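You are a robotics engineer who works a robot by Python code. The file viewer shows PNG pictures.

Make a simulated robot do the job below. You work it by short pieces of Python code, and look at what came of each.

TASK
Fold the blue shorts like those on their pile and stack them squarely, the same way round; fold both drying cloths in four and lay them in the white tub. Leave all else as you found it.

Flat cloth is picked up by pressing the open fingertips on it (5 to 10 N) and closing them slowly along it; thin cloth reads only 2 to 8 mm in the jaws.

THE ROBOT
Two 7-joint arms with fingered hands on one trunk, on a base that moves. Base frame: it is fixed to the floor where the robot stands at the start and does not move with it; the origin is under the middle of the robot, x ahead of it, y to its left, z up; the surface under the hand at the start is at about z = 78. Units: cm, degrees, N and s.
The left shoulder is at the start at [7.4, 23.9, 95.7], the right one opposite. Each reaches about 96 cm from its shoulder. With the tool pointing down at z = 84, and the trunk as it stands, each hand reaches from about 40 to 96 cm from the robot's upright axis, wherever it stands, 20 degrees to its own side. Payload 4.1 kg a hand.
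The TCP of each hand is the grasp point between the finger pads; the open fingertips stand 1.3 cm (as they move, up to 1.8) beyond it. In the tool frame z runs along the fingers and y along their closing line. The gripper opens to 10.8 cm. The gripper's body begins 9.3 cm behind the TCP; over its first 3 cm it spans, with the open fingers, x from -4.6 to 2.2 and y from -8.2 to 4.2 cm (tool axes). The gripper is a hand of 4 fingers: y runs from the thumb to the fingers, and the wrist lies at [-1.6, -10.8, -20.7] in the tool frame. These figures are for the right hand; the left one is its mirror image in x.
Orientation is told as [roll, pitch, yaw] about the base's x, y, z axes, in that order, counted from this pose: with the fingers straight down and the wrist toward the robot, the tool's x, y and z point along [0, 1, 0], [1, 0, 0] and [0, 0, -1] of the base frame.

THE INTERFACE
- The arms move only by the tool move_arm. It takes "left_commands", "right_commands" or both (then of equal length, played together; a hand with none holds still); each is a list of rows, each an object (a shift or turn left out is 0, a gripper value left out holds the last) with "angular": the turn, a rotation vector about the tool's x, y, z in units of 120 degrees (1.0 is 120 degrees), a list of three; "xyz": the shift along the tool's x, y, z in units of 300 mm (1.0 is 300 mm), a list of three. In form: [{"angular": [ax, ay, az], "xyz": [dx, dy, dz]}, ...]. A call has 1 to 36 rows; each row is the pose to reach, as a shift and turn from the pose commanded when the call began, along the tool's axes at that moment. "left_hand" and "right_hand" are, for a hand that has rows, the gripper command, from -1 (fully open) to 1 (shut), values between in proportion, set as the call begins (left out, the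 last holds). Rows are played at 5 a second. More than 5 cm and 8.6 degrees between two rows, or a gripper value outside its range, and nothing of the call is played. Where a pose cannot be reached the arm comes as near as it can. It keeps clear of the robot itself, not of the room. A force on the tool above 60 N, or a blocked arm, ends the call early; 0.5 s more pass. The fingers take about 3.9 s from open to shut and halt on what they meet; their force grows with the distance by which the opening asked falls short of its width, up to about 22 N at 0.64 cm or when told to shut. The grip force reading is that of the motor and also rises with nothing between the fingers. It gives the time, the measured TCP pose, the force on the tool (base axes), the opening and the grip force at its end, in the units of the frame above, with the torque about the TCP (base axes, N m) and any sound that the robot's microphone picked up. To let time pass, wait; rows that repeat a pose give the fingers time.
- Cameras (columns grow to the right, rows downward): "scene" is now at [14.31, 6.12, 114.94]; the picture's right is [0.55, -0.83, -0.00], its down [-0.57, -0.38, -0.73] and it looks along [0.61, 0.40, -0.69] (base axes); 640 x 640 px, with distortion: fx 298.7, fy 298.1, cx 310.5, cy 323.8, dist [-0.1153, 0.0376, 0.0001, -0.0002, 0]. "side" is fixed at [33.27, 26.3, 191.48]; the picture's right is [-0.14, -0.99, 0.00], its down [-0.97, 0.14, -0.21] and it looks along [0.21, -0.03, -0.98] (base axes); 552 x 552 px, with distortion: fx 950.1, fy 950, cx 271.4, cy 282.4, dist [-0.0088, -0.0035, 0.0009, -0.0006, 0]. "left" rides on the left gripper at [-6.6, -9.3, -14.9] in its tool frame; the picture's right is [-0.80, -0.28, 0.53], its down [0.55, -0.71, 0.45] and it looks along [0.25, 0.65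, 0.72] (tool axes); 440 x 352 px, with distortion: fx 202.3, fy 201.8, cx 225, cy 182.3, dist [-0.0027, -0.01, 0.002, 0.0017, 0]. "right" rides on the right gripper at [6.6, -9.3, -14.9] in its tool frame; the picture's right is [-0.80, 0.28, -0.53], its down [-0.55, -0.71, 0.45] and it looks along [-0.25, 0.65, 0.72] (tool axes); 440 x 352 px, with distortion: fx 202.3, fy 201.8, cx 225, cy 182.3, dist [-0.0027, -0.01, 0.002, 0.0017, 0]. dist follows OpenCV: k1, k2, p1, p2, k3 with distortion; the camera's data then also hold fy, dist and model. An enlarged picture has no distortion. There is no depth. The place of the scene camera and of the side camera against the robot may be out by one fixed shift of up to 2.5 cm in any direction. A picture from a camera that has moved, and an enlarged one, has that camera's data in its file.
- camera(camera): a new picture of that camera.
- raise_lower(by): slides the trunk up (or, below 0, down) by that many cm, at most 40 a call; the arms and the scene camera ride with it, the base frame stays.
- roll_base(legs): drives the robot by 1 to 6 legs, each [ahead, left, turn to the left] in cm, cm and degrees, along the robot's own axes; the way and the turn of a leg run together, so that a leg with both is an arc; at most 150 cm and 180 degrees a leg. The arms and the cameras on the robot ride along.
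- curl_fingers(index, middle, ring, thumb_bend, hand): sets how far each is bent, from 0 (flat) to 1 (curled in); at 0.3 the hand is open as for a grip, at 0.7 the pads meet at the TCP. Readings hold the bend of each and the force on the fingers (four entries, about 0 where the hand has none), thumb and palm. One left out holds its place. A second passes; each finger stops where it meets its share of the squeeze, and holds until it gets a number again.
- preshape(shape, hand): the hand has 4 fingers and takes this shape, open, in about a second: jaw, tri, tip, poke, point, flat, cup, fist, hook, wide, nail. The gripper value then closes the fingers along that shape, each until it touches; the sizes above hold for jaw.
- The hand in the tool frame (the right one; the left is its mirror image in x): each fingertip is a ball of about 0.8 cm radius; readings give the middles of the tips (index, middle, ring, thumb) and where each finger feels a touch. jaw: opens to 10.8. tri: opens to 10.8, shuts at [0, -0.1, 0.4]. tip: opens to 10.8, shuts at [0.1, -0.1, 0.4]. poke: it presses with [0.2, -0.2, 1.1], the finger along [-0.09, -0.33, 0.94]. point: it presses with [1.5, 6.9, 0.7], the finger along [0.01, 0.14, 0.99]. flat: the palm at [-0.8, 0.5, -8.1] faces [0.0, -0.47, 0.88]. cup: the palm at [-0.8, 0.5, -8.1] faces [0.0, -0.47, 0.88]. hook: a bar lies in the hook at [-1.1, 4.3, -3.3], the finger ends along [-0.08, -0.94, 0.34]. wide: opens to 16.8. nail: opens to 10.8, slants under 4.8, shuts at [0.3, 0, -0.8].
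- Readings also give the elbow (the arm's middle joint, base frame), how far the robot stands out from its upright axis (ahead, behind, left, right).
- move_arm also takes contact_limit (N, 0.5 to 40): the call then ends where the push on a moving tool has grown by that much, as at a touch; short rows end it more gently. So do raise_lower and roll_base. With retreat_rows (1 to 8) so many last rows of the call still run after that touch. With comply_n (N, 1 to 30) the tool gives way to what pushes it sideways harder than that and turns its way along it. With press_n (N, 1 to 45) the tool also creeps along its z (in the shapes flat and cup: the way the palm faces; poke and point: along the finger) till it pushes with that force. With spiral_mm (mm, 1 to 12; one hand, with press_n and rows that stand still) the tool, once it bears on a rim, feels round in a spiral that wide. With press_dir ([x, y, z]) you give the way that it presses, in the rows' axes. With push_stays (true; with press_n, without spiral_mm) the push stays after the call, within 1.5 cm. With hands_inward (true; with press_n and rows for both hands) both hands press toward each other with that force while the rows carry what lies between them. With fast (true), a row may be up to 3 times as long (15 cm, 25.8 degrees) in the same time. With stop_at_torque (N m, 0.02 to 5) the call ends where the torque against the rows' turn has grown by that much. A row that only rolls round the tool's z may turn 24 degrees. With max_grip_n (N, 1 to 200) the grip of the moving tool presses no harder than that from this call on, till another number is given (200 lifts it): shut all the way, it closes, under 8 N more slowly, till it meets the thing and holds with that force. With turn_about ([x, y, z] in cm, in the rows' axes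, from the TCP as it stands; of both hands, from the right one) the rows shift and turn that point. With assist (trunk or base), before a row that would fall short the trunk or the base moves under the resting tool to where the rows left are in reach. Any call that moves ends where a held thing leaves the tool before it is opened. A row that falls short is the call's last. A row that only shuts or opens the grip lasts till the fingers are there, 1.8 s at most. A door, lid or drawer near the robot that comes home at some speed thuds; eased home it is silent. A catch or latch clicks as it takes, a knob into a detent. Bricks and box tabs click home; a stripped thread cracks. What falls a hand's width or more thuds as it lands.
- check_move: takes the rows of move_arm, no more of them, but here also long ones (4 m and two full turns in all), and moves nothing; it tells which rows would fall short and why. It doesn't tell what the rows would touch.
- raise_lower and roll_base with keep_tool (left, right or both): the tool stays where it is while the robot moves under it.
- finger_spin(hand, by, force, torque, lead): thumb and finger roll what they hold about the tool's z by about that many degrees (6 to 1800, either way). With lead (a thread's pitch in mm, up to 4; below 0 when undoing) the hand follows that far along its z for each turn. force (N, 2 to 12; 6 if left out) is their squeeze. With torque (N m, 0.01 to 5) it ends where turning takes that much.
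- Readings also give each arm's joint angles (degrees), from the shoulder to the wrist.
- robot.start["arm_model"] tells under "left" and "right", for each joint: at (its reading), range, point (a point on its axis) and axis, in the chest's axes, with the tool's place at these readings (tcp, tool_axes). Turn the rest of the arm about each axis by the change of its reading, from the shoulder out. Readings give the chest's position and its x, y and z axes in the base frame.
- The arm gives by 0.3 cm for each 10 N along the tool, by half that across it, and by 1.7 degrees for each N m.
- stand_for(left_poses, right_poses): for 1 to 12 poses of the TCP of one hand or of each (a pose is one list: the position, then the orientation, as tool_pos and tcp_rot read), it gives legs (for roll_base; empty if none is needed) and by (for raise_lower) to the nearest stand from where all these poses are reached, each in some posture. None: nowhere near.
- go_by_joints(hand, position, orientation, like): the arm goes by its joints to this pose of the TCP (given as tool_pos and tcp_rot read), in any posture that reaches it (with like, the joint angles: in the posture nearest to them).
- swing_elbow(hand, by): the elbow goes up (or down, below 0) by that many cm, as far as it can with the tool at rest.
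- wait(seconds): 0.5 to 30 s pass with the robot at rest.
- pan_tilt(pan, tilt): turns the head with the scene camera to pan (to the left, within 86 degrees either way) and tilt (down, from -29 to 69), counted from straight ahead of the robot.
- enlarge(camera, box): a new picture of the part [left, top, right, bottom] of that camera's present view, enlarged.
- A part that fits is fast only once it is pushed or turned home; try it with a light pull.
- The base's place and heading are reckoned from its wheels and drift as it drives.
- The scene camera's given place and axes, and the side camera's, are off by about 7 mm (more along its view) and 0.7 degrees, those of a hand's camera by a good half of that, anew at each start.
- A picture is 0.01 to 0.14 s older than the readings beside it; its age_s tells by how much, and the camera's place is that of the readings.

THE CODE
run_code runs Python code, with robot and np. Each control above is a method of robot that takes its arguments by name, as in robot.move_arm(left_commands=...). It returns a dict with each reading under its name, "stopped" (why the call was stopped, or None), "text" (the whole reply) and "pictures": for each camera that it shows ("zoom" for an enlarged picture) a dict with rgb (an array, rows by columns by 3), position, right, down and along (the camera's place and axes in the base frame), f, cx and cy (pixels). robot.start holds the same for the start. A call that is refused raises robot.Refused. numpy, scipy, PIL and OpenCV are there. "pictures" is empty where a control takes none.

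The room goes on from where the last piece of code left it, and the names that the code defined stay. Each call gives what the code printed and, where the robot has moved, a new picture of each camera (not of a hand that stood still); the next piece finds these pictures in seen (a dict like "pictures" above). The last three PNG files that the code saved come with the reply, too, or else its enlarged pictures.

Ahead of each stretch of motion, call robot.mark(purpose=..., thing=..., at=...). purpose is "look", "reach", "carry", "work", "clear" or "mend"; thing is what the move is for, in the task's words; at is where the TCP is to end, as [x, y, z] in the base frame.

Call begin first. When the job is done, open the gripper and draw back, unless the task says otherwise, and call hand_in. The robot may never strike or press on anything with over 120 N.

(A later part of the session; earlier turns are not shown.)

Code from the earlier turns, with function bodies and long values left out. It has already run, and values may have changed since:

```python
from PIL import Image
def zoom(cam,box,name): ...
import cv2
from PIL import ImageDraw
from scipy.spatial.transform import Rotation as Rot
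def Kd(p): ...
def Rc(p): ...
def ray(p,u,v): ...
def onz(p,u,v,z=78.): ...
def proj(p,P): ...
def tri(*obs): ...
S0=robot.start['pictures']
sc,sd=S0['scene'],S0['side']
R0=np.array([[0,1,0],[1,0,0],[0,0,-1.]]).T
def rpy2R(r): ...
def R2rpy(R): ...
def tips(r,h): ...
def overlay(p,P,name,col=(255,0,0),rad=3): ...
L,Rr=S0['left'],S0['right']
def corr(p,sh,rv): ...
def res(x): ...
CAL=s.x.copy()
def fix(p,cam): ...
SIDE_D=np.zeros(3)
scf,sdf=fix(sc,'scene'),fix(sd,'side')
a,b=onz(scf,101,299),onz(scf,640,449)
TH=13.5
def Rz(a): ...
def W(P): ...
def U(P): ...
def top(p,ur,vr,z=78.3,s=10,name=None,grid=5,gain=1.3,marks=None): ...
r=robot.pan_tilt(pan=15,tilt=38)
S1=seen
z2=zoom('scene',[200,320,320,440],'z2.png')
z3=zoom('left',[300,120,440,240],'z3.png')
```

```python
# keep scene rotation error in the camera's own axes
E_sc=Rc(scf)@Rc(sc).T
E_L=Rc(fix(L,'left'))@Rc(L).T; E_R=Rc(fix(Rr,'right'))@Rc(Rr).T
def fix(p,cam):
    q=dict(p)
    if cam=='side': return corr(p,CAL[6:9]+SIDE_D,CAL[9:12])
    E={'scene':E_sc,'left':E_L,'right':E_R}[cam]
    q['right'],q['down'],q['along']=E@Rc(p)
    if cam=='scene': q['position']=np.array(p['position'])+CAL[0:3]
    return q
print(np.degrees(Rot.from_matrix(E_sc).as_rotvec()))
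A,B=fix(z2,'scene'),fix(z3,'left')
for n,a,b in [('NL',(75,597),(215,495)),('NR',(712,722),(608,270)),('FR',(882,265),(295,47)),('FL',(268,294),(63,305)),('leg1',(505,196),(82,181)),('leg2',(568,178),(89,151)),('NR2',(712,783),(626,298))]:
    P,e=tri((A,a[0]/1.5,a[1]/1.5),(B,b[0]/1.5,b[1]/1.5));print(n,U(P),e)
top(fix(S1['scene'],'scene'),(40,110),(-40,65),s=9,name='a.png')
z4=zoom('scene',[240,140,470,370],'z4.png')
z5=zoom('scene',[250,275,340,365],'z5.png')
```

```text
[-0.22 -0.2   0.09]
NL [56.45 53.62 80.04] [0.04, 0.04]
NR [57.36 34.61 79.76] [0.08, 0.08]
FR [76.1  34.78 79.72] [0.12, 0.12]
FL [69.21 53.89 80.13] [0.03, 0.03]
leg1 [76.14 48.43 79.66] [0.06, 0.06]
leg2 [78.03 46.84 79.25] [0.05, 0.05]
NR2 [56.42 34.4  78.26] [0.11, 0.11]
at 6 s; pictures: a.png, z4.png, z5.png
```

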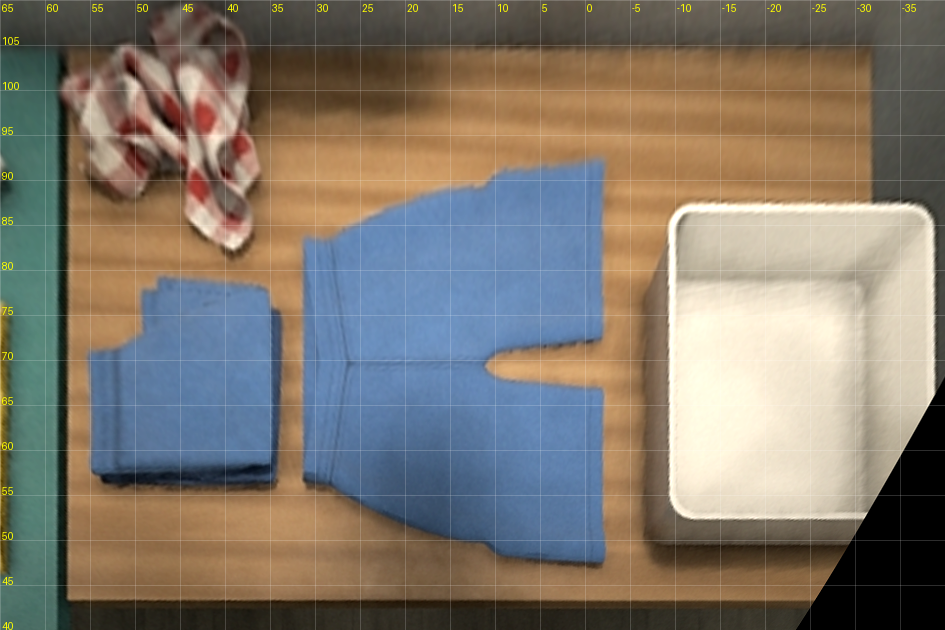

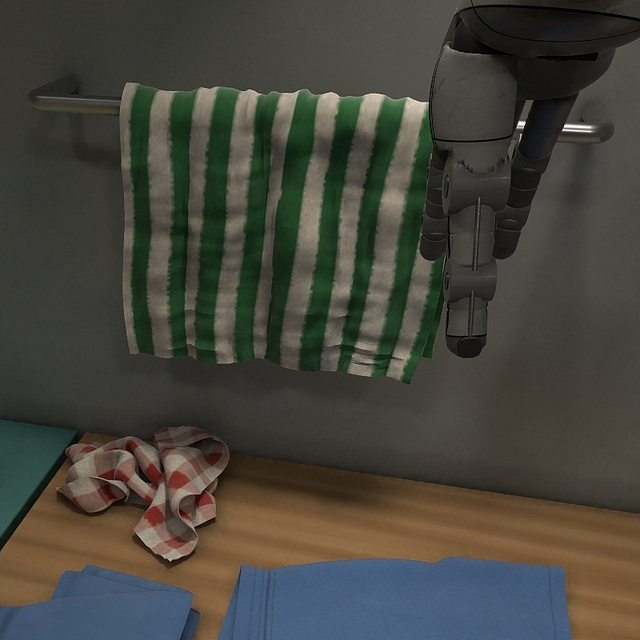

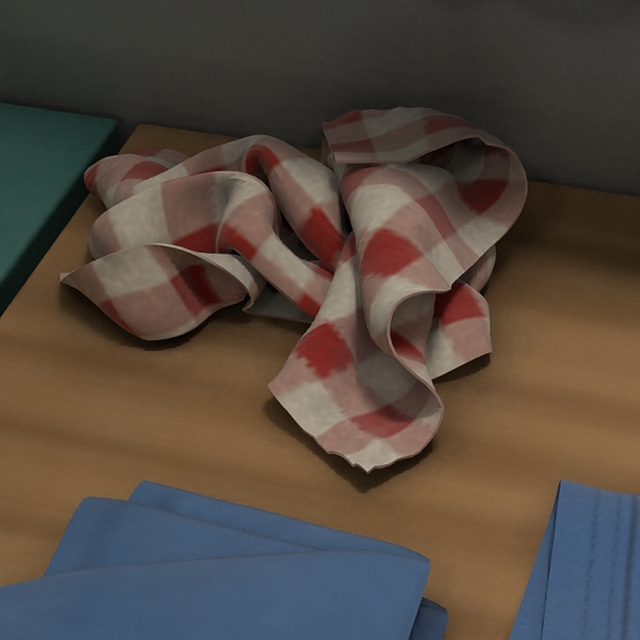

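```python
from scipy.interpolate import PchipInterpolator, CubicSpline
from scipy.spatial.transform import Slerp
ST=dict(r)
def upd(r):
    global ST
    for k,v in r.items():
        if k not in('pictures','text'): ST[k]=v
    return r
def cur(h): return U(ST[h+'_tool_pos']),Rz(-TH)@rpy2R(ST[h+'_tcp_rot'])
def OR(yaw=0,pitch=0,roll=0):
    # pitch>0: fingers lean along the tool's +y (away from the wrist); roll>0: fingers lean to the tool's +x
    return Rz(yaw)@R0@Rot.from_euler('x',-pitch,degrees=True).as_matrix()@Rot.from_euler('y',roll,degrees=True).as_matrix()
def torows(h,poses,start=None):
    p0,Q0=start if start is not None else cur(h)
    return [{'xyz':(Q0.T@(np.asarray(p)-p0)/30).tolist(),'angular':(np.degrees(Rot.from_matrix(Q0.T@Q).as_rotvec())/120).tolist()} for p,Q in poses]
def dense(h,wps,start=None,N=400,lin=False):
    p0,Q0=start if start is not None else cur(h)
    P=[p0];Q=[Q0]
    for w in wps:
        P.append(np.array(w[0],float) if w[0] is not None else P[-1]);Q.append(w[1] if len(w)>1 and w[1] is not None else Q[-1])
    t=np.arange(len(P));tt=np.linspace(0,t[-1],N)
    pp=np.stack([np.interp(tt,t,np.array(P)[:,i]) for i in range(3)],1) if lin or len(P)==2 else PchipInterpolator(t,np.array(P))(tt)
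    return pp,Slerp(t,Rot.from_matrix(np.array(Q)))(tt)
def plan(left=None,right=None,step=3.5,astep=7.,lin=False,n=None,ease=True,starts={}):
    D={h:dense(h,w,starts.get(h),lin=lin) for h,w in(('left',left),('right',right)) if w}
    c=np.zeros(399)
    for pp,qq in D.values():
        c=np.maximum(c,np.maximum(np.linalg.norm(np.diff(pp,axis=0),axis=1)/step,np.degrees((qq[:-1].inv()*qq[1:]).magnitude())/astep))
    s=np.r_[0,np.cumsum(c+1e-7)]
    if n is None: n=max(1,int(np.ceil(s[-1]+(1.0 if ease else 0))))
    w=np.ones(n)
    if ease and n>=3: w[0]=.5;w[-1]=.5
    idx=np.interp(np.cumsum(w)/w.sum()*s[-1],s,np.arange(400))
    out={}
    for h,(pp,qq) in D.items():
        sl=Slerp(np.arange(400),qq)(np.clip(idx,0,399)).as_matrix()
        out[h]=[(np.array([np.interp(i,np.arange(400),pp[:,k]) for k in range(3)]),sl[j]) for j,i in enumerate(idx)]
    return out
def show(r=None,hs=('left','right')):
    if r is not None and r.get('stopped'): print('STOPPED:',r['stopped'])
    for h in hs:
        p,Q=cur(h);print(h,'pos',p,'rpy',R2rpy(Q),'F',U(ST[h+'_ft_force']),'w',ST[h+'_width'],'gf',ST[h+'_finger_force'],ST[h+'_finger forces'],'elbow',U(ST[h+'_elbow']))
def gv(w): return float(np.clip(1-w/5.4,-1,1))
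def play(pl,lw=None,rw=None,hold=0,quiet=False,**kw):
    n=len(next(iter(pl.values())))
    pl={h:list(v)+[v[-1]]*hold for h,v in pl.items()};n+=hold
    for i in range(0,n,36):
        a={h+'_commands':torows(h,v[i:i+36]) for h,v in pl.items()}
        if lw is not None: a['left_hand']=gv(lw)
        if rw is not None: a['right_hand']=gv(rw)
        r=upd(robot.move_arm(**a,**kw))
        if r['stopped']: break
    if not quiet: show(r,tuple(pl))
    tx=[l for l in r['text'].split('\n') if not any(l.startswith(k) for k in('t:','left_','right_','trunk travel','robot x','stands out','chest','head pan'))]
    if tx: print('NOTE',tx)
    return r
def go(left=None,right=None,lw=None,rw=None,step=3.5,astep=7.,lin=False,n=None,hold=0,ease=True,**kw):
    return play(plan(left,right,step,astep,lin,n,ease),lw,rw,hold,**kw)
def chk(left=None,right=None):
    a={h+'_commands':torows(h,[(np.array(p,float),Q) for p,Q in w]) for h,w in(('left',left),('right',right)) if w}
    r=robot.check_move(**a);print(r['text']);return r
def mark(purpose,thing,at): robot.mark(purpose=purpose,thing=thing,at=[float(x) for x in W(at)])
def ttips(h):
    p,Q=cur(h);return p+np.array(ST[h+'_fingertips'])@Q.T
show()
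print(OR(0,30)[:,2],OR(0,0,30)[:,2])
O=OR()
chk(left=[([59,28.3,90],O),([59,28.3,79.5],O),([69,28.3,88],O),([78,28.3,80.5],O),([85,28.3,82],O)],right=[([50.5,.8,90],O),([50.5,.8,79.5],O),([69,.8,96],O),([86,.8,80.5],O),([93,.8,82],O)])
```

```text
left pos [ 52.92  64.03 113.68] rpy [-0.1  0.2 -0.1] F [ 0.75  0.54 -0.4 ] w 10.77 gf 0.0 [0.0, 0.0, 0.0, 0.0, 0.0, 0.0] elbow [ 16.99  78.91 114.8 ]
right pos [ 60.85  17.61 119.62] rpy [-0.1  0.1 -0.2] F [ 0.14  0.58 -0.4 ] w 10.79 gf 0.1 [0.0, 0.0, 0.0, 0.0, 0.1, 0.0] elbow [ 46.99 -16.73 134.3 ]
[ 0.5   0.   -0.87] [ 0.    0.5  -0.87]
every row is in reach
left fingertips at the last pose, as now bent (base frame): [[82.1, 47.9, 81.8], [81.8, 49.7, 81.8], [81.3, 51.5, 82.2], [69.9, 46.6, 81.9]]
right fingertips at the last pose, as now bent (base frame): [[95.9, 24.7, 81.7], [96.5, 22.9, 81.7], [96.9, 21.2, 82.1], [84.4, 20.3, 81.9]]
at 6 s; pictures: scene, side
```

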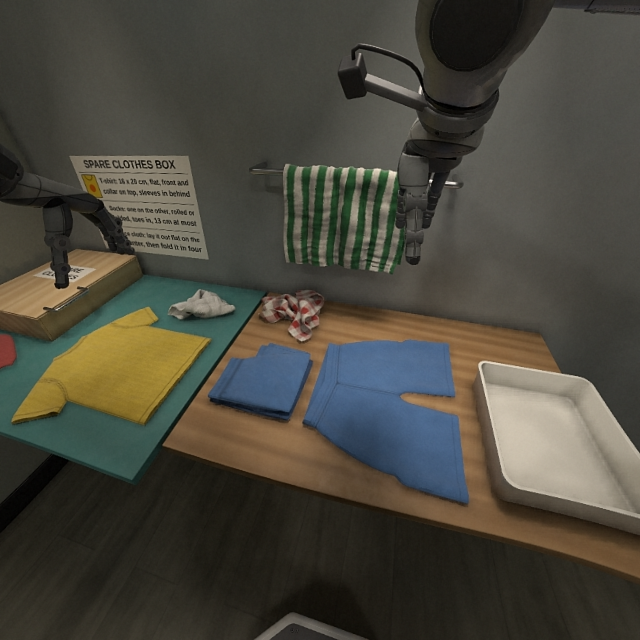

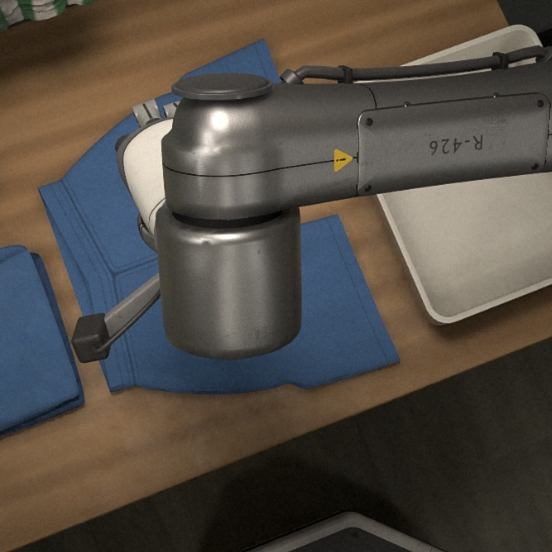

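```python
s0,s1=fix(S0['scene'],'scene'),fix(S1['scene'],'scene');sd0=fix(S0['side'],'side')
for n,a,b in [('towel BL',(257,144),(286,262)),('towel BR',(366,149),(391,274)),('towel TL',(248,16),(285,165)),('rail L',(217,29),(251,170)),('rail R',(443,21),(461,185)),('tub farL',(454,240),(479,362)),('tub farR',(582,262),(585,378))]:
    P,e=tri((s0,*a),(s1,*b));print(n,U(P),e)
for n,a,b in [('tub farL',(479,362),(340,91)),('tub nearL',(505,482),(435,321))]:
    P,e=tri((s1,*a),(sd0,*b));print(n,U(P),e)
print(ST['t'])
mark('reach','blue shorts',[59,28.3,83])
r=go(left=[([56,44,99],O),([59,28.3,83],O)],right=[([54,5,100],O),([50.5,.8,83],O)],lw=3.2,rw=3.2,step=4)
print(ttips('left'),ttips('right'),ST['left_fingertips'],ST['chest position'])
```

```text
towel BL [95.08 46.95 95.77] [0.13, 0.13]
towel BR [94.27 17.29 96.76] [0.29, 0.29]
towel TL [ 95.5   46.31 121.55] [0.06, 0.06]
rail L [ 97.3   56.06 119.84] [0.23, 0.23]
rail R [ 96.68   5.47 119.87] [0.09, 0.09]
tub farL [78.83 -6.4  84.73] [0.05, 0.05]
tub farR [ 79.62 -31.34  84.77] [0.26, 0.26]
tub farL [79.64 -7.03 83.93] [0.27, 0.27]
tub nearL [49.78 -6.5  84.11] [0.06, 0.06]
6.4
left pos [57.02 37.59 93.23] rpy [ 0.1 -0.1 -0. ] F [ 0.26  0.66 -0.4 ] w 3.33 gf 0.2 [0.0, 0.0, 0.0, 0.0, 0.0, 0.1] elbow [ 34.27  64.79 133.5 ]
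right pos [52.12  2.49 92.6 ] rpy [-0.1  0.  -0.2] F [1.18 0.64 0.8 ] w 3.28 gf 0.0 [0.1, 0.0, 0.0, 0.0, 0.0, 0.0] elbow [ 42.45 -31.79 119.9 ]
NOTE ['left hand out of reach, approached as far as the arm can: row 10 (row 10: joint 1, 2 at its end (1 is at the shoulder); short by 1.0 cm and 0.0 degrees)', "left joints allow a turn about the tool's z of: [50.0, 0.0]", "right joints allow a turn about the tool's z of: [290.0, -50.0]"]
[[59.36 36.65 92.84]
 [59.47 38.53 92.73]
 [59.56 40.29 93.19]
 [54.61 37.66 92.96]] [[54.39  3.33 92.16]
 [54.49  1.48 92.15]
 [54.56 -0.26 92.54]
 [49.77  2.36 92.27]] [[-0.94, 2.34, 0.39], [0.94, 2.45, 0.51], [2.7, 2.54, 0.05], [0.07, -2.41, 0.27]] [0.8, 17.67, 115.59]
at 10 s; pictures: scene, right, left, side
```

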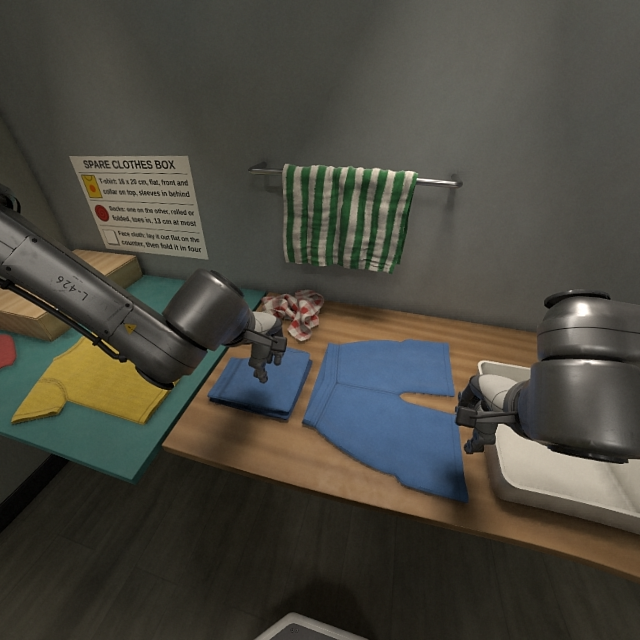

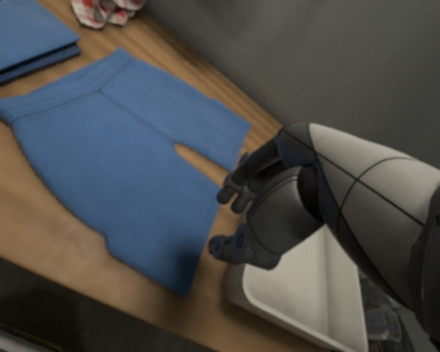

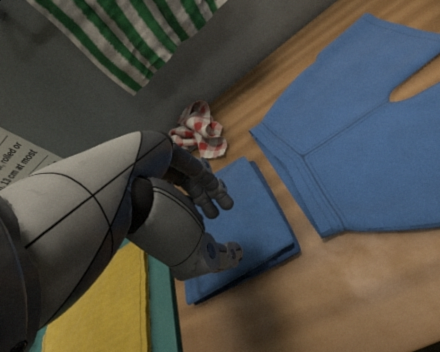

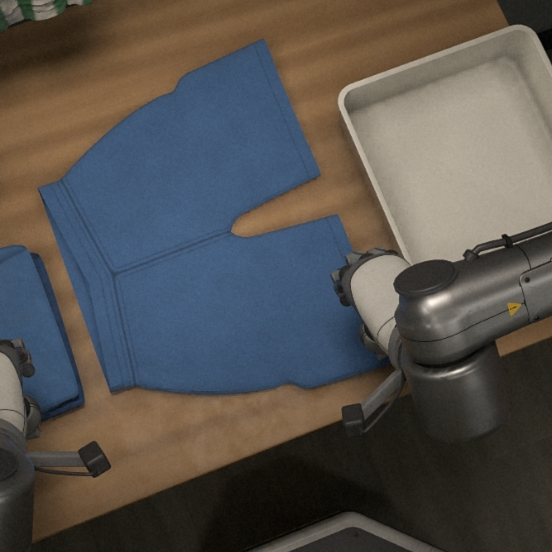

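```python
AM=robot.start['arm_model']
def fk_chest(h,q,links=False):
    m=AM[h];R=np.eye(3);t=np.zeros(3);pts=[];ax=[]
    for i in range(7):
        a=np.array(m['axis'][i]);a=a/np.linalg.norm(a);p=np.array(m['point'][i])
        pts.append(R@p+t);ax.append(R@a)
        Ri=Rot.from_rotvec(a*np.radians(q[i]-m['at'][i])).as_matrix()
        t=R@(p-Ri@p)+t;R=R@Ri
    P=R@np.array(m['tcp'])+t;Q=R@np.array(m['tool_axes']).T
    return (P,Q,np.array(pts),np.array(ax)) if links else (P,Q)
def chest():
    return U(ST['chest position']),Rz(-TH)@np.array(ST['chest axes']).T
def fk(h,q,ch=None):
    c,C=ch or chest();P,Q,pts,ax=fk_chest(h,q,True);return c+C@P,C@Q,c+pts@C.T,ax@C.T
def ik(h,p,Q,q0,ch=None,it=60,mar=3,center=0.):
    lo,hi=np.array(AM[h]['range']).T;q=np.clip(np.array(q0,float),lo+mar,hi-mar)
    for k in range(it):
        P,R,pts,ax=fk(h,q,ch)
        e=np.r_[np.asarray(p)-P,Rot.from_matrix(Q@R.T).as_rotvec()*20]
        J=np.vstack([np.cross(ax,P-pts).T,ax.T*20])
        if np.linalg.norm(e)<.02 and (center==0 or k>25): break
        Ji=J.T@np.linalg.inv(J@J.T+1.0*np.eye(6))
        dq=np.degrees(Ji@e)
        if center and k<25:
            x=(q-(lo+hi)/2)/((hi-lo)/2);dq+=(np.eye(7)-np.linalg.pinv(J)@J)@(-center*x**3)
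        dq*=min(1,15/max(1e-9,np.abs(dq).max()));q=np.clip(q+dq,lo+mar,hi-mar)
    return q,np.linalg.norm(e)
def margin(h,q):
    lo,hi=np.array(AM[h]['range']).T;return np.minimum(q-lo,hi-q).min()
def sols(h,p,Q,n=40,ch=None,seed=0):
    rg=np.random.default_rng(seed);lo,hi=np.array(AM[h]['range']).T;out=[]
    for i in range(n):
        q,e=ik(h,p,Q,rg.uniform(lo,hi),ch,it=90,center=25)
        if e<.1 and not any(np.abs(q-o).max()<20 for o in out): out.append(q)
    out.sort(key=lambda q:-margin(h,q));return out
for h in('left','right'):
    print(h,ST[h+'_joint angles'],fk(h,ST[h+'_joint angles'])[0],cur(h)[0])
for h,p in(('left',[59,28.3,80]),('left',[82,28.3,81]),('right',[50.5,.8,80]),('right',[90,.8,81])):
    print(h,p)
    for q in sols(h,p,O): print('  ',q.round(0),round(margin(h,q)),'elbow',fk(h,q)[2][3].round(0),'wrist',fk(h,q)[2][5].round(0))
```

```text
left [-65.9, 146.5, 47.5, 137.4, 36.5, -51.8, 114.7] [56.75 37.46 93.47] [57.02 37.59 93.23]
right [78.4, 62.1, -72.0, 135.2, -126.0, 86.0, -87.9] [51.92  2.36 92.81] [52.12  2.49 92.6 ]
left [59, 28.3, 80]
   [  79.   50.  -92.  117. -139.   71.  -82.] 25 elbow [ 47.  59. 116.] wrist [ 48.  30. 101.]
   [ 38.  41. -63. 127.  16. -93.  79.] 17 elbow [37. 61. 94.] wrist [ 48.  30. 101.]
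   [  47.   46.  -53.  118. -148.   88. -111.] 16 elbow [ 40.  62. 100.] wrist [ 48.  30. 101.]
   [ 65.  51. -94. 129.  23. -79. 106.] 15 elbow [ 44.  63. 109.] wrist [ 48.  30. 101.]
   [  19.   15.  -36.  123.   -1. -101.   44.] 14 elbow [27. 48. 81.] wrist [ 48.  30. 101.]
   [ 119.   17. -144.  116. -145.   41.  -23.] 3 elbow [ 48.  33. 134.] wrist [ 48.  30. 101.]
left [82, 28.3, 81]
   [ 68.  38. -81.  84.  41. -60.  76.] 55 elbow [ 48.  54. 108.] wrist [ 71.  30. 102.]
   [  76.   38.  -80.   66. -122.   52. -124.] 42 elbow [ 50.  53. 112.] wrist [ 71.  30. 102.]
   [ 47.  18. -36.  79.  18. -78.  44.] 37 elbow [43. 47. 93.] wrist [ 71.  30. 102.]
   [ 43.  -1.  -9.  74.  -4. -80.  21.] 22 elbow [40. 36. 89.] wrist [ 71.  30. 102.]
   [ 102.   27. -137.   63.  -83.   21. -113.] 10 elbow [ 51.  43. 125.] wrist [ 71.  30. 102.]
   [ 49. -19.  42.  81. 155.  75. 159.] 4 elbow [39. 26. 92.] wrist [ 71.  30. 102.]
   [ 51. -20.  25.  70. -27. -73.  -0.] 3 elbow [39. 25. 93.] wrist [ 71.  30. 102.]
right [50.5, 0.8, 80]
   [  91.   51. -112.  133. -146.   71.  -60.] 11 elbow [ 47. -25. 123.] wrist [ 40.  -1. 101.]
   [  68.   58.  -85.  134. -146.   80.  -81.] 10 elbow [ 42. -32. 113.] wrist [ 40.  -1. 101.]
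   [   6.   14.  -33.  137.   -7. -104.   35.] 7 elbow [ 18. -15.  79.] wrist [ 40.  -1. 101.]
   [  16.   34.  -21.  135. -161.  101. -138.] 3 elbow [ 25. -27.  85.] wrist [ 40.  -1. 101.]
   [ 25.  46. -60. 141.   8. -98.  76.] 3 elbow [ 29. -31.  91.] wrist [ 40.  -1. 101.]
right [90, 0.8, 81]
   [ 73.  33. -84.  62.  53. -48.  61.] 56 elbow [ 50. -17. 109.] wrist [ 79.  -1. 102.]
   [ 56.  15. -29.  55.  20. -66.  32.] 38 elbow [47. -9. 97.] wrist [ 79.  -1. 102.]
   [  76.   31.  -78.   38. -108.   44. -150.] 22 elbow [ 51. -15. 111.] wrist [ 79.  -1. 102.]
   [  88.   29. -122.   39.  -66.   29. -151.] 21 elbow [ 52. -12. 116.] wrist [ 79.  -1. 102.]
   [ 62.  -8.  31.  45. -23. -63.   2.] 15 elbow [46.  4. 99.] wrist [ 79.  -1. 102.]
   [ 87. -13. 110.  38. -79. -41. -16.] 10 elbow [ 48.   8. 110.] wrist [ 79.  -1. 102.]
   [ 72. -14.  63.  41. -45. -55.  -8.] 9 elbow [ 47.   7. 103.] wrist [ 79.  -1. 102.]
   [ 87. -15. 118.  62. 123.  44. 130.] 8 elbow [ 47.  10. 109.] wrist [ 79.  -1. 102.]
   [  93.   26. -142.   42.  -41.   21. -158.] 5 elbow [ 52. -10. 119.] wrist [ 79.  -1. 102.]
   [ 97.  -9. 144.  63. 112.  31. 119.] 3 elbow [ 49.   9. 115.] wrist [ 79.  -1. 102.]
at 10 s; pictures: none, as the robot has not moved
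```

```python
def selfmotion(h,q,sign,n=60,stepdeg=5):
    P,R,_,_=fk(h,q);out=[];prev=None;q=np.array(q,float)
    for i in range(n):
        p,_,pts,ax=fk(h,q);J=np.vstack([np.cross(ax,p-pts).T,ax.T*20]);nv=np.linalg.svd(J)[2][-1]
        if prev is None:
            dz=fk(h,q+nv)[2][3][2]-pts[3][2];nv=nv*np.sign(dz)*sign
        elif nv@prev<0: nv=-nv
        prev=nv;q,e=ik(h,P,R,q+nv*stepdeg,mar=0)
        if e>.1: break
        out.append(q.copy())
    return out
qq=selfmotion('left',ST['left_joint angles'],-1,n=70)
for q in qq[::4]: print(q.round(0),fk('left',q)[2][3].round(1))
q0=np.array(ST['left_joint angles']);q1,e=ik('left',[59,28.3,90],O,[50,50,-75,127,18,-88,90]);print(q1,e)
for t in np.linspace(0,1,9):
    P,R,pts,_=fk('left',q0+(q1-q0)*t);print(P.round(0),R2rpy(R).round(0),pts[3].round(0))
```

```text
[-66. 146.  48. 137.  37. -52. 115.] [ 34.3  64.7 133.5]
[-66. 146.  48. 137.  37. -52. 115.] [ 34.3  64.7 133.5]
[-66. 146.  48. 137.  37. -52. 115.] [ 34.3  64.7 133.5]
[-66. 146.  48. 137.  37. -52. 115.] [ 34.3  64.7 133.5]
[-66. 146.  48. 137.  37. -52. 115.] [ 34.3  64.7 133.5]
[-66. 146.  48. 137.  37. -52. 115.] [ 34.3  64.7 133.5]
[-66. 146.  48. 137.  37. -52. 115.] [ 34.3  64.7 133.5]
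[-66. 146.  48. 137.  37. -52. 115.] [ 34.3  64.7 133.5]
[-66. 146.  48. 137.  37. -52. 115.] [ 34.3  64.7 133.5]
[-66. 146.  48. 137.  37. -52. 115.] [ 34.3  64.7 133.5]
[-66. 146.  48. 137.  37. -52. 115.] [ 34.3  64.7 133.5]
[-66. 146.  48. 137.  37. -52. 115.] [ 34.3  64.7 133.5]
[-66. 146.  48. 137.  37. -52. 115.] [ 34.3  64.7 133.5]
[-66. 146.  48. 137.  37. -52. 115.] [ 34.3  64.7 133.5]
[-66. 146.  48. 137.  37. -52. 115.] [ 34.3  64.7 133.5]
[-66. 146.  48. 137.  37. -52. 115.] [ 34.3  64.7 133.5]
[-66. 146.  48. 137.  37. -52. 115.] [ 34.3  64.7 133.5]
[-66. 146.  48. 137.  37. -52. 115.] [ 34.3  64.7 133.5]
[ 56.83  50.11 -67.38 136.14  33.89 -95.75  90.76] 0.0001060908550384683
[57. 37. 93.] [ 0. -0. -0.] [ 34.  65. 134.]
[ 59.  51. 100.] [  6. -10.  13.] [ 26.  69. 136.]
[ 58.  61. 103.] [  5. -16.  26.] [ 19.  73. 134.]
[ 56.  67. 102.] [  0. -16.  36.] [ 15.  77. 128.]
[55. 67. 98.] [ -4. -11.  41.] [ 14.  79. 120.]
[57. 62. 93.] [-7. -5. 39.] [ 18.  79. 113.]
[59. 52. 90.] [-9.  0. 30.] [ 25.  76. 107.]
[60. 40. 89.] [-7.  2. 16.] [ 34.  71. 104.]
[59. 28. 90.] [-0.  0. -0.] [ 42.  63. 105.]
at 10 s; pictures: none, as the robot has not moved
```

```python
def gbj(h,p,Q,like=None):
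    a=dict(hand=h,position=W(p).tolist(),orientation=R2rpy(Rz(TH)@Q).tolist())
    if like is not None: a['like']=[float(x) for x in like]
    r=upd(robot.go_by_joints(**a));show(r,(h,));print(ST[h+'_joint angles']);return r
def safe(pl):
    a={h+'_commands':torows(h,v[:36]) for h,v in pl.items()}
    t=robot.check_move(**a)['text'];ok=t.startswith('every row is in reach')
    if not ok: print('CHECK:',t)
    return ok
mark('reach','blue shorts',[59,28.3,82])
r=gbj('left',[59,28.3,89],O,q1)
pl=plan(left=[([59,28.3,82],O)],right=[([50.6,.8,82],O)],step=3)
if safe(pl): r=play(pl)
print(ST['left_joint angles'],ST['right_joint angles'])
```

```text
left pos [59.   28.31 89.02] rpy [-0.2  0.  -0.1] F [-0.15  0.24 -0.6 ] w 3.33 gf 0.0 [0.0, 0.0, 0.0, 0.0, 0.0, 0.0] elbow [ 41.76  62.99 103.7 ]
[54.1, 48.8, -66.2, 136.1, 31.5, -96.8, 89.4]
left pos [58.99 28.32 82.03] rpy [ 0.   0.1 -0. ] F [-0.02 -0.1   0.1 ] w 3.33 gf 0.0 [0.1, 0.1, 0.0, 0.1, 0.1, 0.0] elbow [ 39.89  62.93 100.  ]
right pos [50.58  0.88 82.12] rpy [ 0.  -0.3  0.3] F [1.1  1.59 2.  ] w 3.28 gf 0.0 [0.0, 0.0, 0.0, 0.0, 0.0, 0.0] elbow [ 41.54 -32.6  112.9 ]
NOTE ["left joints allow a turn about the tool's z of: [260.0, -70.0]", "right joints allow a turn about the tool's z of: [300.0, -60.0]"]
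[48.5, 47.0, -71.9, 130.6, 22.0, -90.8, 89.3] [66.5, 59.8, -79.5, 135.6, -144.1, 82.7, -84.6]
at 17 s; pictures: scene, right, left, side
```

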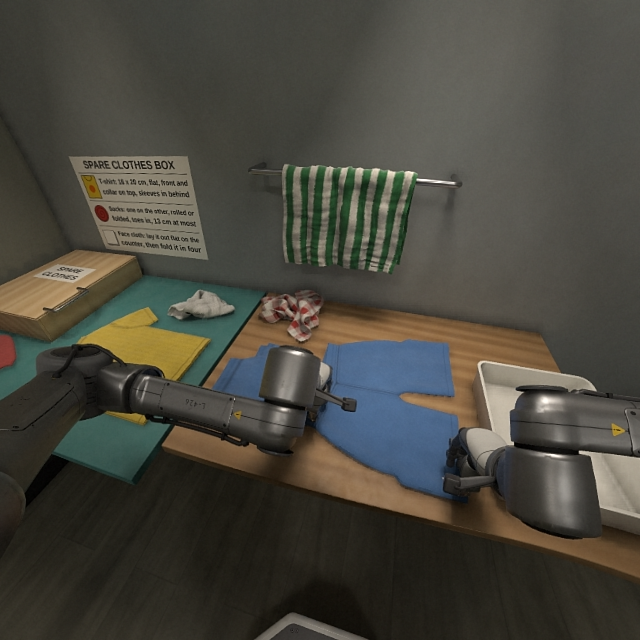

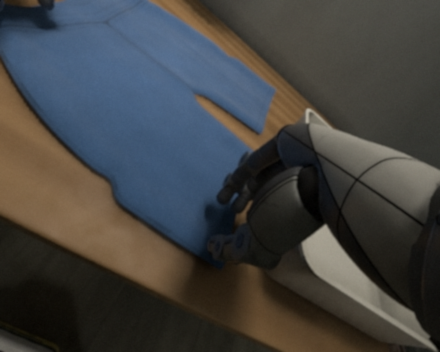

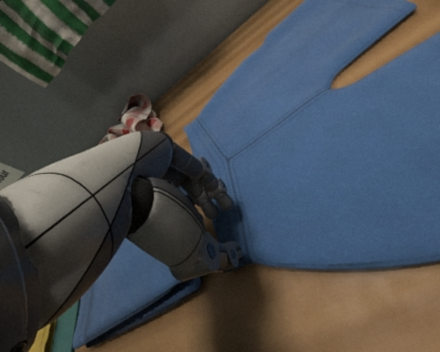

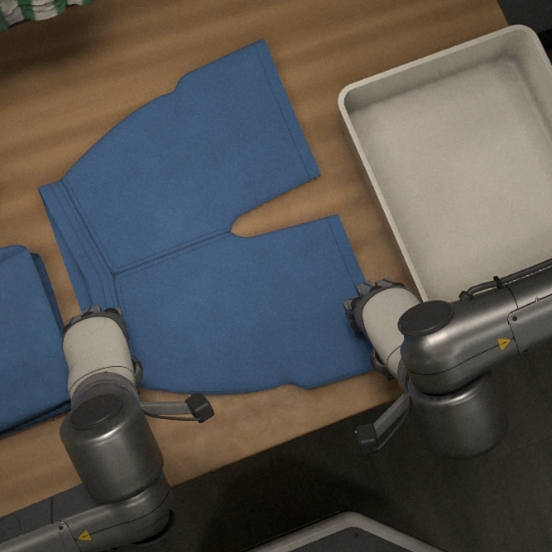

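```python
def cam(c):
    r=robot.camera(camera=c);return fix(r['pictures'][c],c)
def zm(c,box,name=None,gain=1.0,marks=None):
    p=robot.enlarge(camera=c,box=[int(x) for x in box])['pictures']['zoom'];q=fix(p,c)
    if name:
        I=Image.fromarray(np.clip(p['rgb']*gain,0,255).astype(np.uint8))
        if marks is not None:
            d=ImageDraw.Draw(I)
            for u,v in proj(q,W(np.array(marks))): d.ellipse([u-3,v-3,u+3,v+3],outline=(255,0,0))
        I.save(name)
    return q
def side2(a,b,name):
    A,B=Image.open(a),Image.open(b);I=Image.new('RGB',(A.width+B.width,max(A.height,B.height)));I.paste(A,(0,0));I.paste(B,(A.width,0));I.save(name)
top(fix(seen['left'],'left'),(45,75),(10,40),z=78.2,s=20,name='a.png',marks=ttips('left'),gain=1.8)
top(fix(seen['right'],'right'),(40,70),(-10,20),z=78.2,s=20,name='b.png',marks=ttips('right'),gain=1.8)
side2('a.png','b.png','c.png')
```

```text
at 17 s; pictures: a.png, b.png, c.png
```

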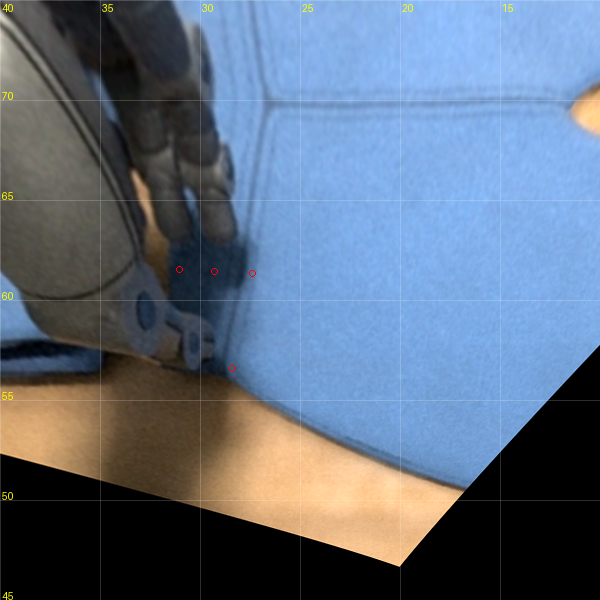

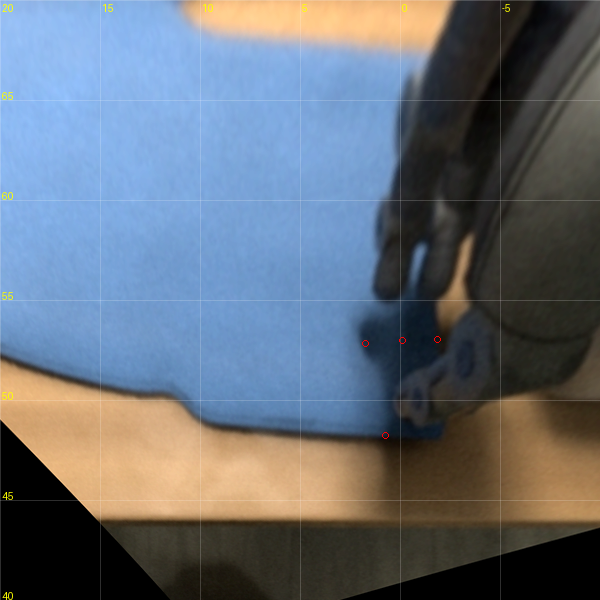

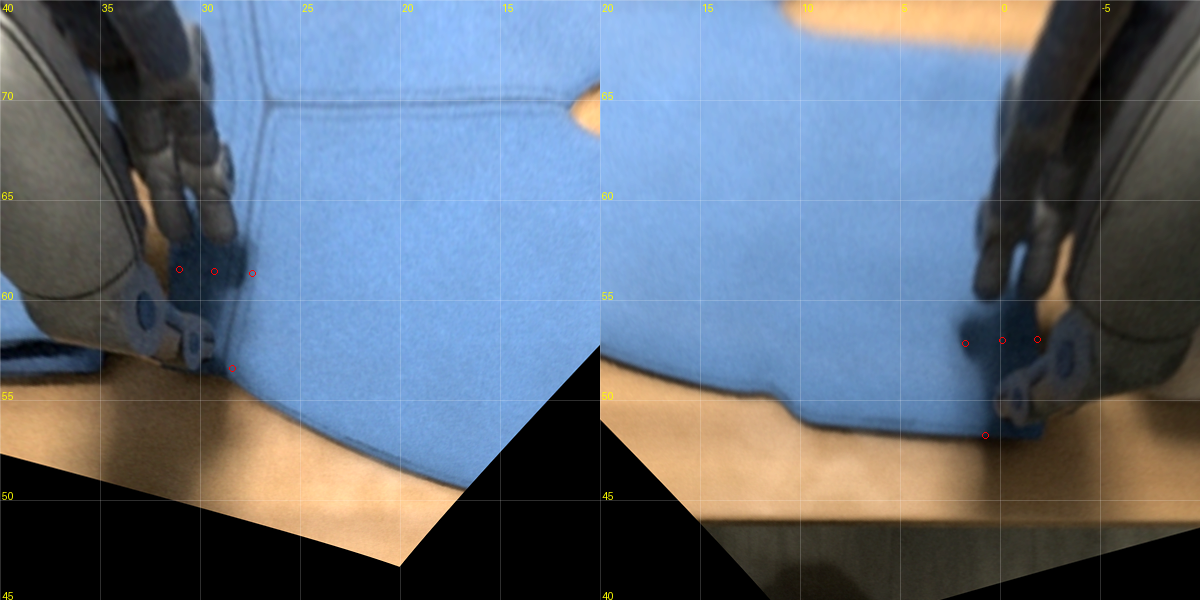

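```python
O2=OR(0,2)
r=go(left=[([59.1,28.3,80.0],O2)],right=[([50.9,.8,80.0],O2)],step=1.2,ease=False)
r=go(left=[(None,None)],right=[(None,None)],n=6,press_n=7)
print(ttips('left'),ttips('right'))
```

```text
left pos [59.03 28.27 79.91] rpy [ 0.2 -2.  -0. ] F [ 0.56 -0.65  1.4 ] w 3.33 gf 0.1 [0.1, 0.0, 0.0, 0.0, 0.1, 0.0] elbow [39.02 62.72 98.5 ]
right pos [50.81  0.75 79.93] rpy [-0. -2. -0.] F [-0.57  1.06  0.6 ] w 3.28 gf 0.0 [0.0, 0.0, 0.0, 0.0, 0.1, 0.1] elbow [ 41.27 -32.43 111.1 ]
NOTE ["left joints allow a turn about the tool's z of: [80.0, -70.0]", "right joints allow a turn about the tool's z of: [300.0, -130.0]"]
left pos [59.1  28.32 79.49] rpy [ 0.2 -2.  -0.1] F [0.53 0.49 7.9 ] w 3.09 gf 0.1 [0.0, 0.1, 0.0, 0.0, 0.0, 0.1] elbow [38.92 62.75 98.3 ]
right pos [50.84  0.77 79.44] rpy [-0. -2. -0.] F [-0.61  0.46  6.3 ] w 3.3 gf 0.1 [0.1, 0.0, 0.0, 0.0, 0.0, 0.1] elbow [ 41.27 -32.43 110.8 ]
NOTE ["left joints allow a turn about the tool's z of: [80.0, -70.0]", "right joints allow a turn about the tool's z of: [300.0, -130.0]"]
[[61.45 27.37 79.18]
 [61.52 29.25 79.08]
 [61.65 31.01 79.54]
 [56.71 28.57 79.14]] [[53.12  1.62 79.08]
 [53.22 -0.23 79.07]
 [53.29 -1.97 79.47]
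 [48.43  0.69 79.06]]
at 19 s; pictures: scene, right, left, side
```

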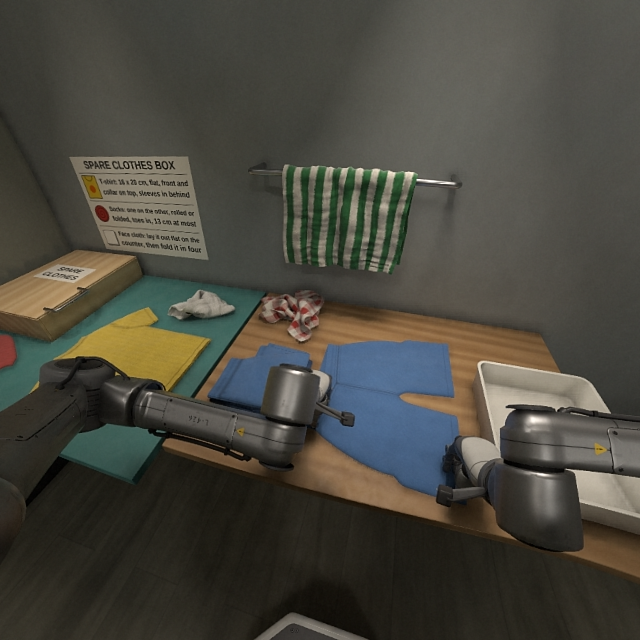

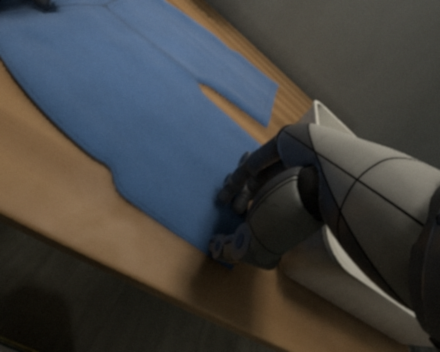

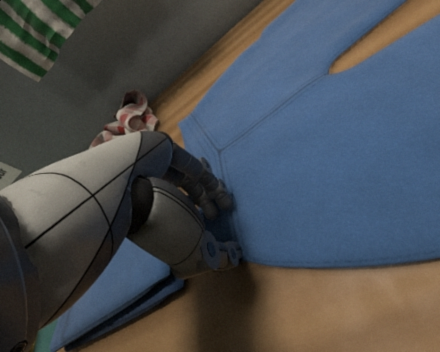

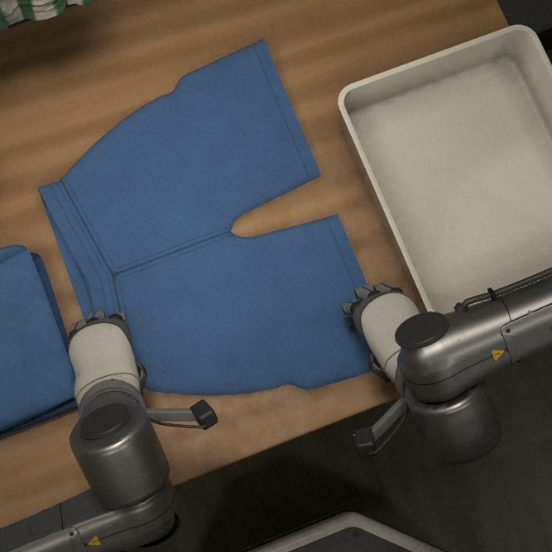

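```python
pl={h:[(cur(h)[0]+np.array([min(1,(i+1)/5)*0.9,0,0]),cur(h)[1]) for i in range(9)] for h in('left','right')}
r=play(pl,lw=0,rw=0,press_n=7)
print(ttips('left'),ttips('right'));print(r['text'])
zm('left',[160,150,300,290],'a.png',2.0);zm('right',[160,150,300,290],'b.png',2.0);side2('a.png','b.png','c.png')
import os
os.remove('a.png');os.remove('b.png')
```

```text
left pos [59.98 28.31 79.58] rpy [ 0.1 -2.1 -0. ] F [-1.2  -1.15  6.3 ] w 0.0 gf 22.0 [0.0, 0.0, 0.1, 0.1, 0.0, 0.0] elbow [39.09 62.6  98.51]
right pos [51.79  0.82 79.49] rpy [ 0.1 -2.1 -0. ] F [-0.44  2.47  5.4 ] w 0.0 gf 21.5 [0.0, 0.1, 0.1, 0.0, 0.1, 0.1] elbow [ 41.39 -32.36 111.  ]
NOTE ["left joints allow a turn about the tool's z of: [80.0, -70.0]", "right joints allow a turn about the tool's z of: [300.0, -130.0]"]
[[60.37 27.29 79.06]
 [60.47 29.32 79.17]
 [59.92 31.   79.61]
 [59.05 28.23 79.12]] [[52.37  1.49 79.  ]
 [52.36 -0.19 79.02]
 [51.75 -1.98 79.37]
 [50.77  0.91 79.22]]
t: 21.6
left_tool_pos: [51.71, 41.53, 79.58]
left_tcp_rot: [0.1, -2.1, 13.5]
left_ft_force: [-0.9, -1.4, 6.3]
left_mean force: [-0.86, -1.56, 6.84]
left_moment: [0.21, -0.07, 0.34]
left_width: 0.0
left_finger_force: 22.0
left_shape: jaw
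left_bend: [0.7, 0.71, 0.72, 0.7]
left_finger forces: [0.0, 0.0, 0.1, 0.1, 0.0, 0.0]
left_fingertips: [[-1.02, 0.37, 0.53], [1.01, 0.48, 0.43], [2.69, -0.05, -0.03], [-0.08, -0.94, 0.43]]
left_joint angles: [46.2, 45.8, -73.6, 126.8, 16.3, -87.6, 89.0]
left_elbow: [23.4, 70.0, 98.51]
right_tool_pos: [50.17, 12.89, 79.49]
right_tcp_rot: [0.1, -2.1, 13.5]
right_ft_force: [-1.0, 2.3, 5.4]
right_mean force: [-0.63, 1.59, 7.32]
right_moment: [-0.21, -0.08, 0.18]
right_width: 0.0
right_finger_force: 21.5
right_shape: jaw
right_bend: [0.7, 0.7, 0.72, 0.69]
right_finger forces: [0.0, 0.1, 0.1, 0.0, 0.1, 0.1]
right_fingertips: [[0.67, 0.56, 0.51], [-1.01, 0.55, 0.49], [-2.8, -0.05, 0.11], [0.09, -1.03, 0.23]]
right_joint angles: [63.8, 58.3, -81.1, 132.9, -149.8, 81.3, -84.1]
right_elbow: [47.8, -21.8, 111.0]
left joints allow a turn about the tool's z of: [80.0, -70.0]
right joints allow a turn about the tool's z of: [300.0, -130.0]
trunk travel left (down, up): [-66.4, 27.6]
robot x, y, heading: [0.8, 16.94, 13.5]
stands out: [60.0, 29.0, 52.0, 57.0]
chest position: [0.81, 17.62, 115.7]
chest axes: [[0.9726, 0.2325, -0.0029], [-0.2325, 0.9726, 0.0001], [0.0029, 0.0006, 1.0]]
head pan, tilt: [15.1, 37.9]
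at 22 s; pictures: scene, right, left, side, c.png
```

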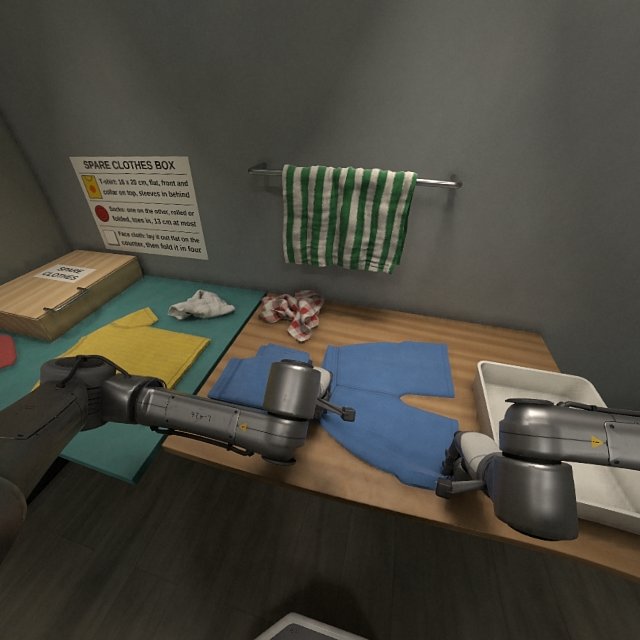

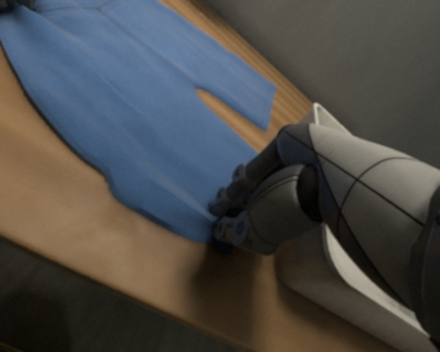

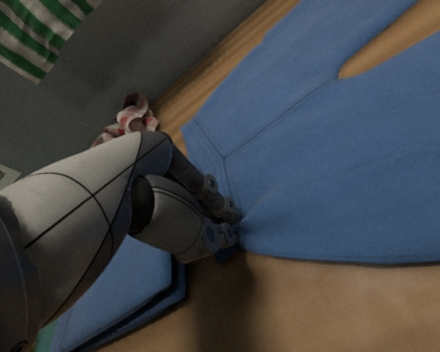

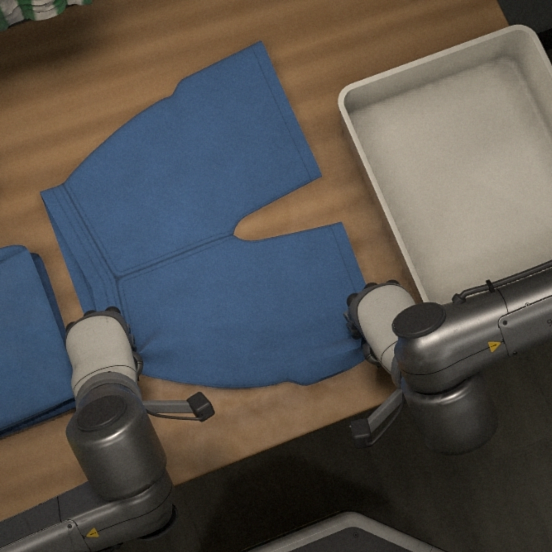

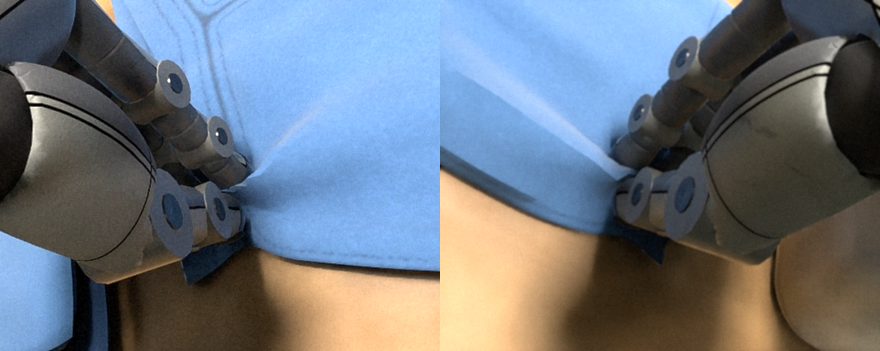

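```python
mark('work','blue shorts',[79,28.3,80.5])
def arc(c,rad,v,a0,a1,k=.88,z0=79.5,n=5,Q=None):
    return [([c-rad*np.cos(np.radians(a)),v,z0+k*rad*np.sin(np.radians(a))],Q) for a in np.linspace(a0,a1,n+1)[1:]]
pl=plan(left=arc(69.3,9.3,28.3,0,95,Q=O),right=arc(69.3,17.5,.8,0,95,Q=O),step=2.5)
if safe(pl): r=play(pl)
zm('left',[130,100,400,352],'a.png',1.6);zm('right',[40,100,310,352],'b.png',1.6);side2('a.png','b.png','c.png');os.remove('a.png');os.remove('b.png')
zm('scene',[260,290,500,530],'d.png',1.4)
```

```text
left pos [70.16 28.29 87.4 ] rpy [-0.  -0.1 -0. ] F [ 0.18  1.19 -0.5 ] w 0.0 gf 21.6 [0.0, 0.0, 0.0, 0.0, 0.0, 0.0] elbow [ 43.92  60.42 104.3 ]
right pos [70.89  0.74 94.54] rpy [ 0.2  0.4 -0.1] F [-1.73  0.52  1.2 ] w 0.0 gf 21.6 [0.0, 0.0, 0.0, 0.1, 0.1, 0.0] elbow [ 43.94 -29.88 120.2 ]
NOTE ["left joints allow a turn about the tool's z of: [230.0, -100.0]", "right joints allow a turn about the tool's z of: [320.0, -30.0]"]
at 25 s; pictures: scene, right, left, side, c.png, d.png
```

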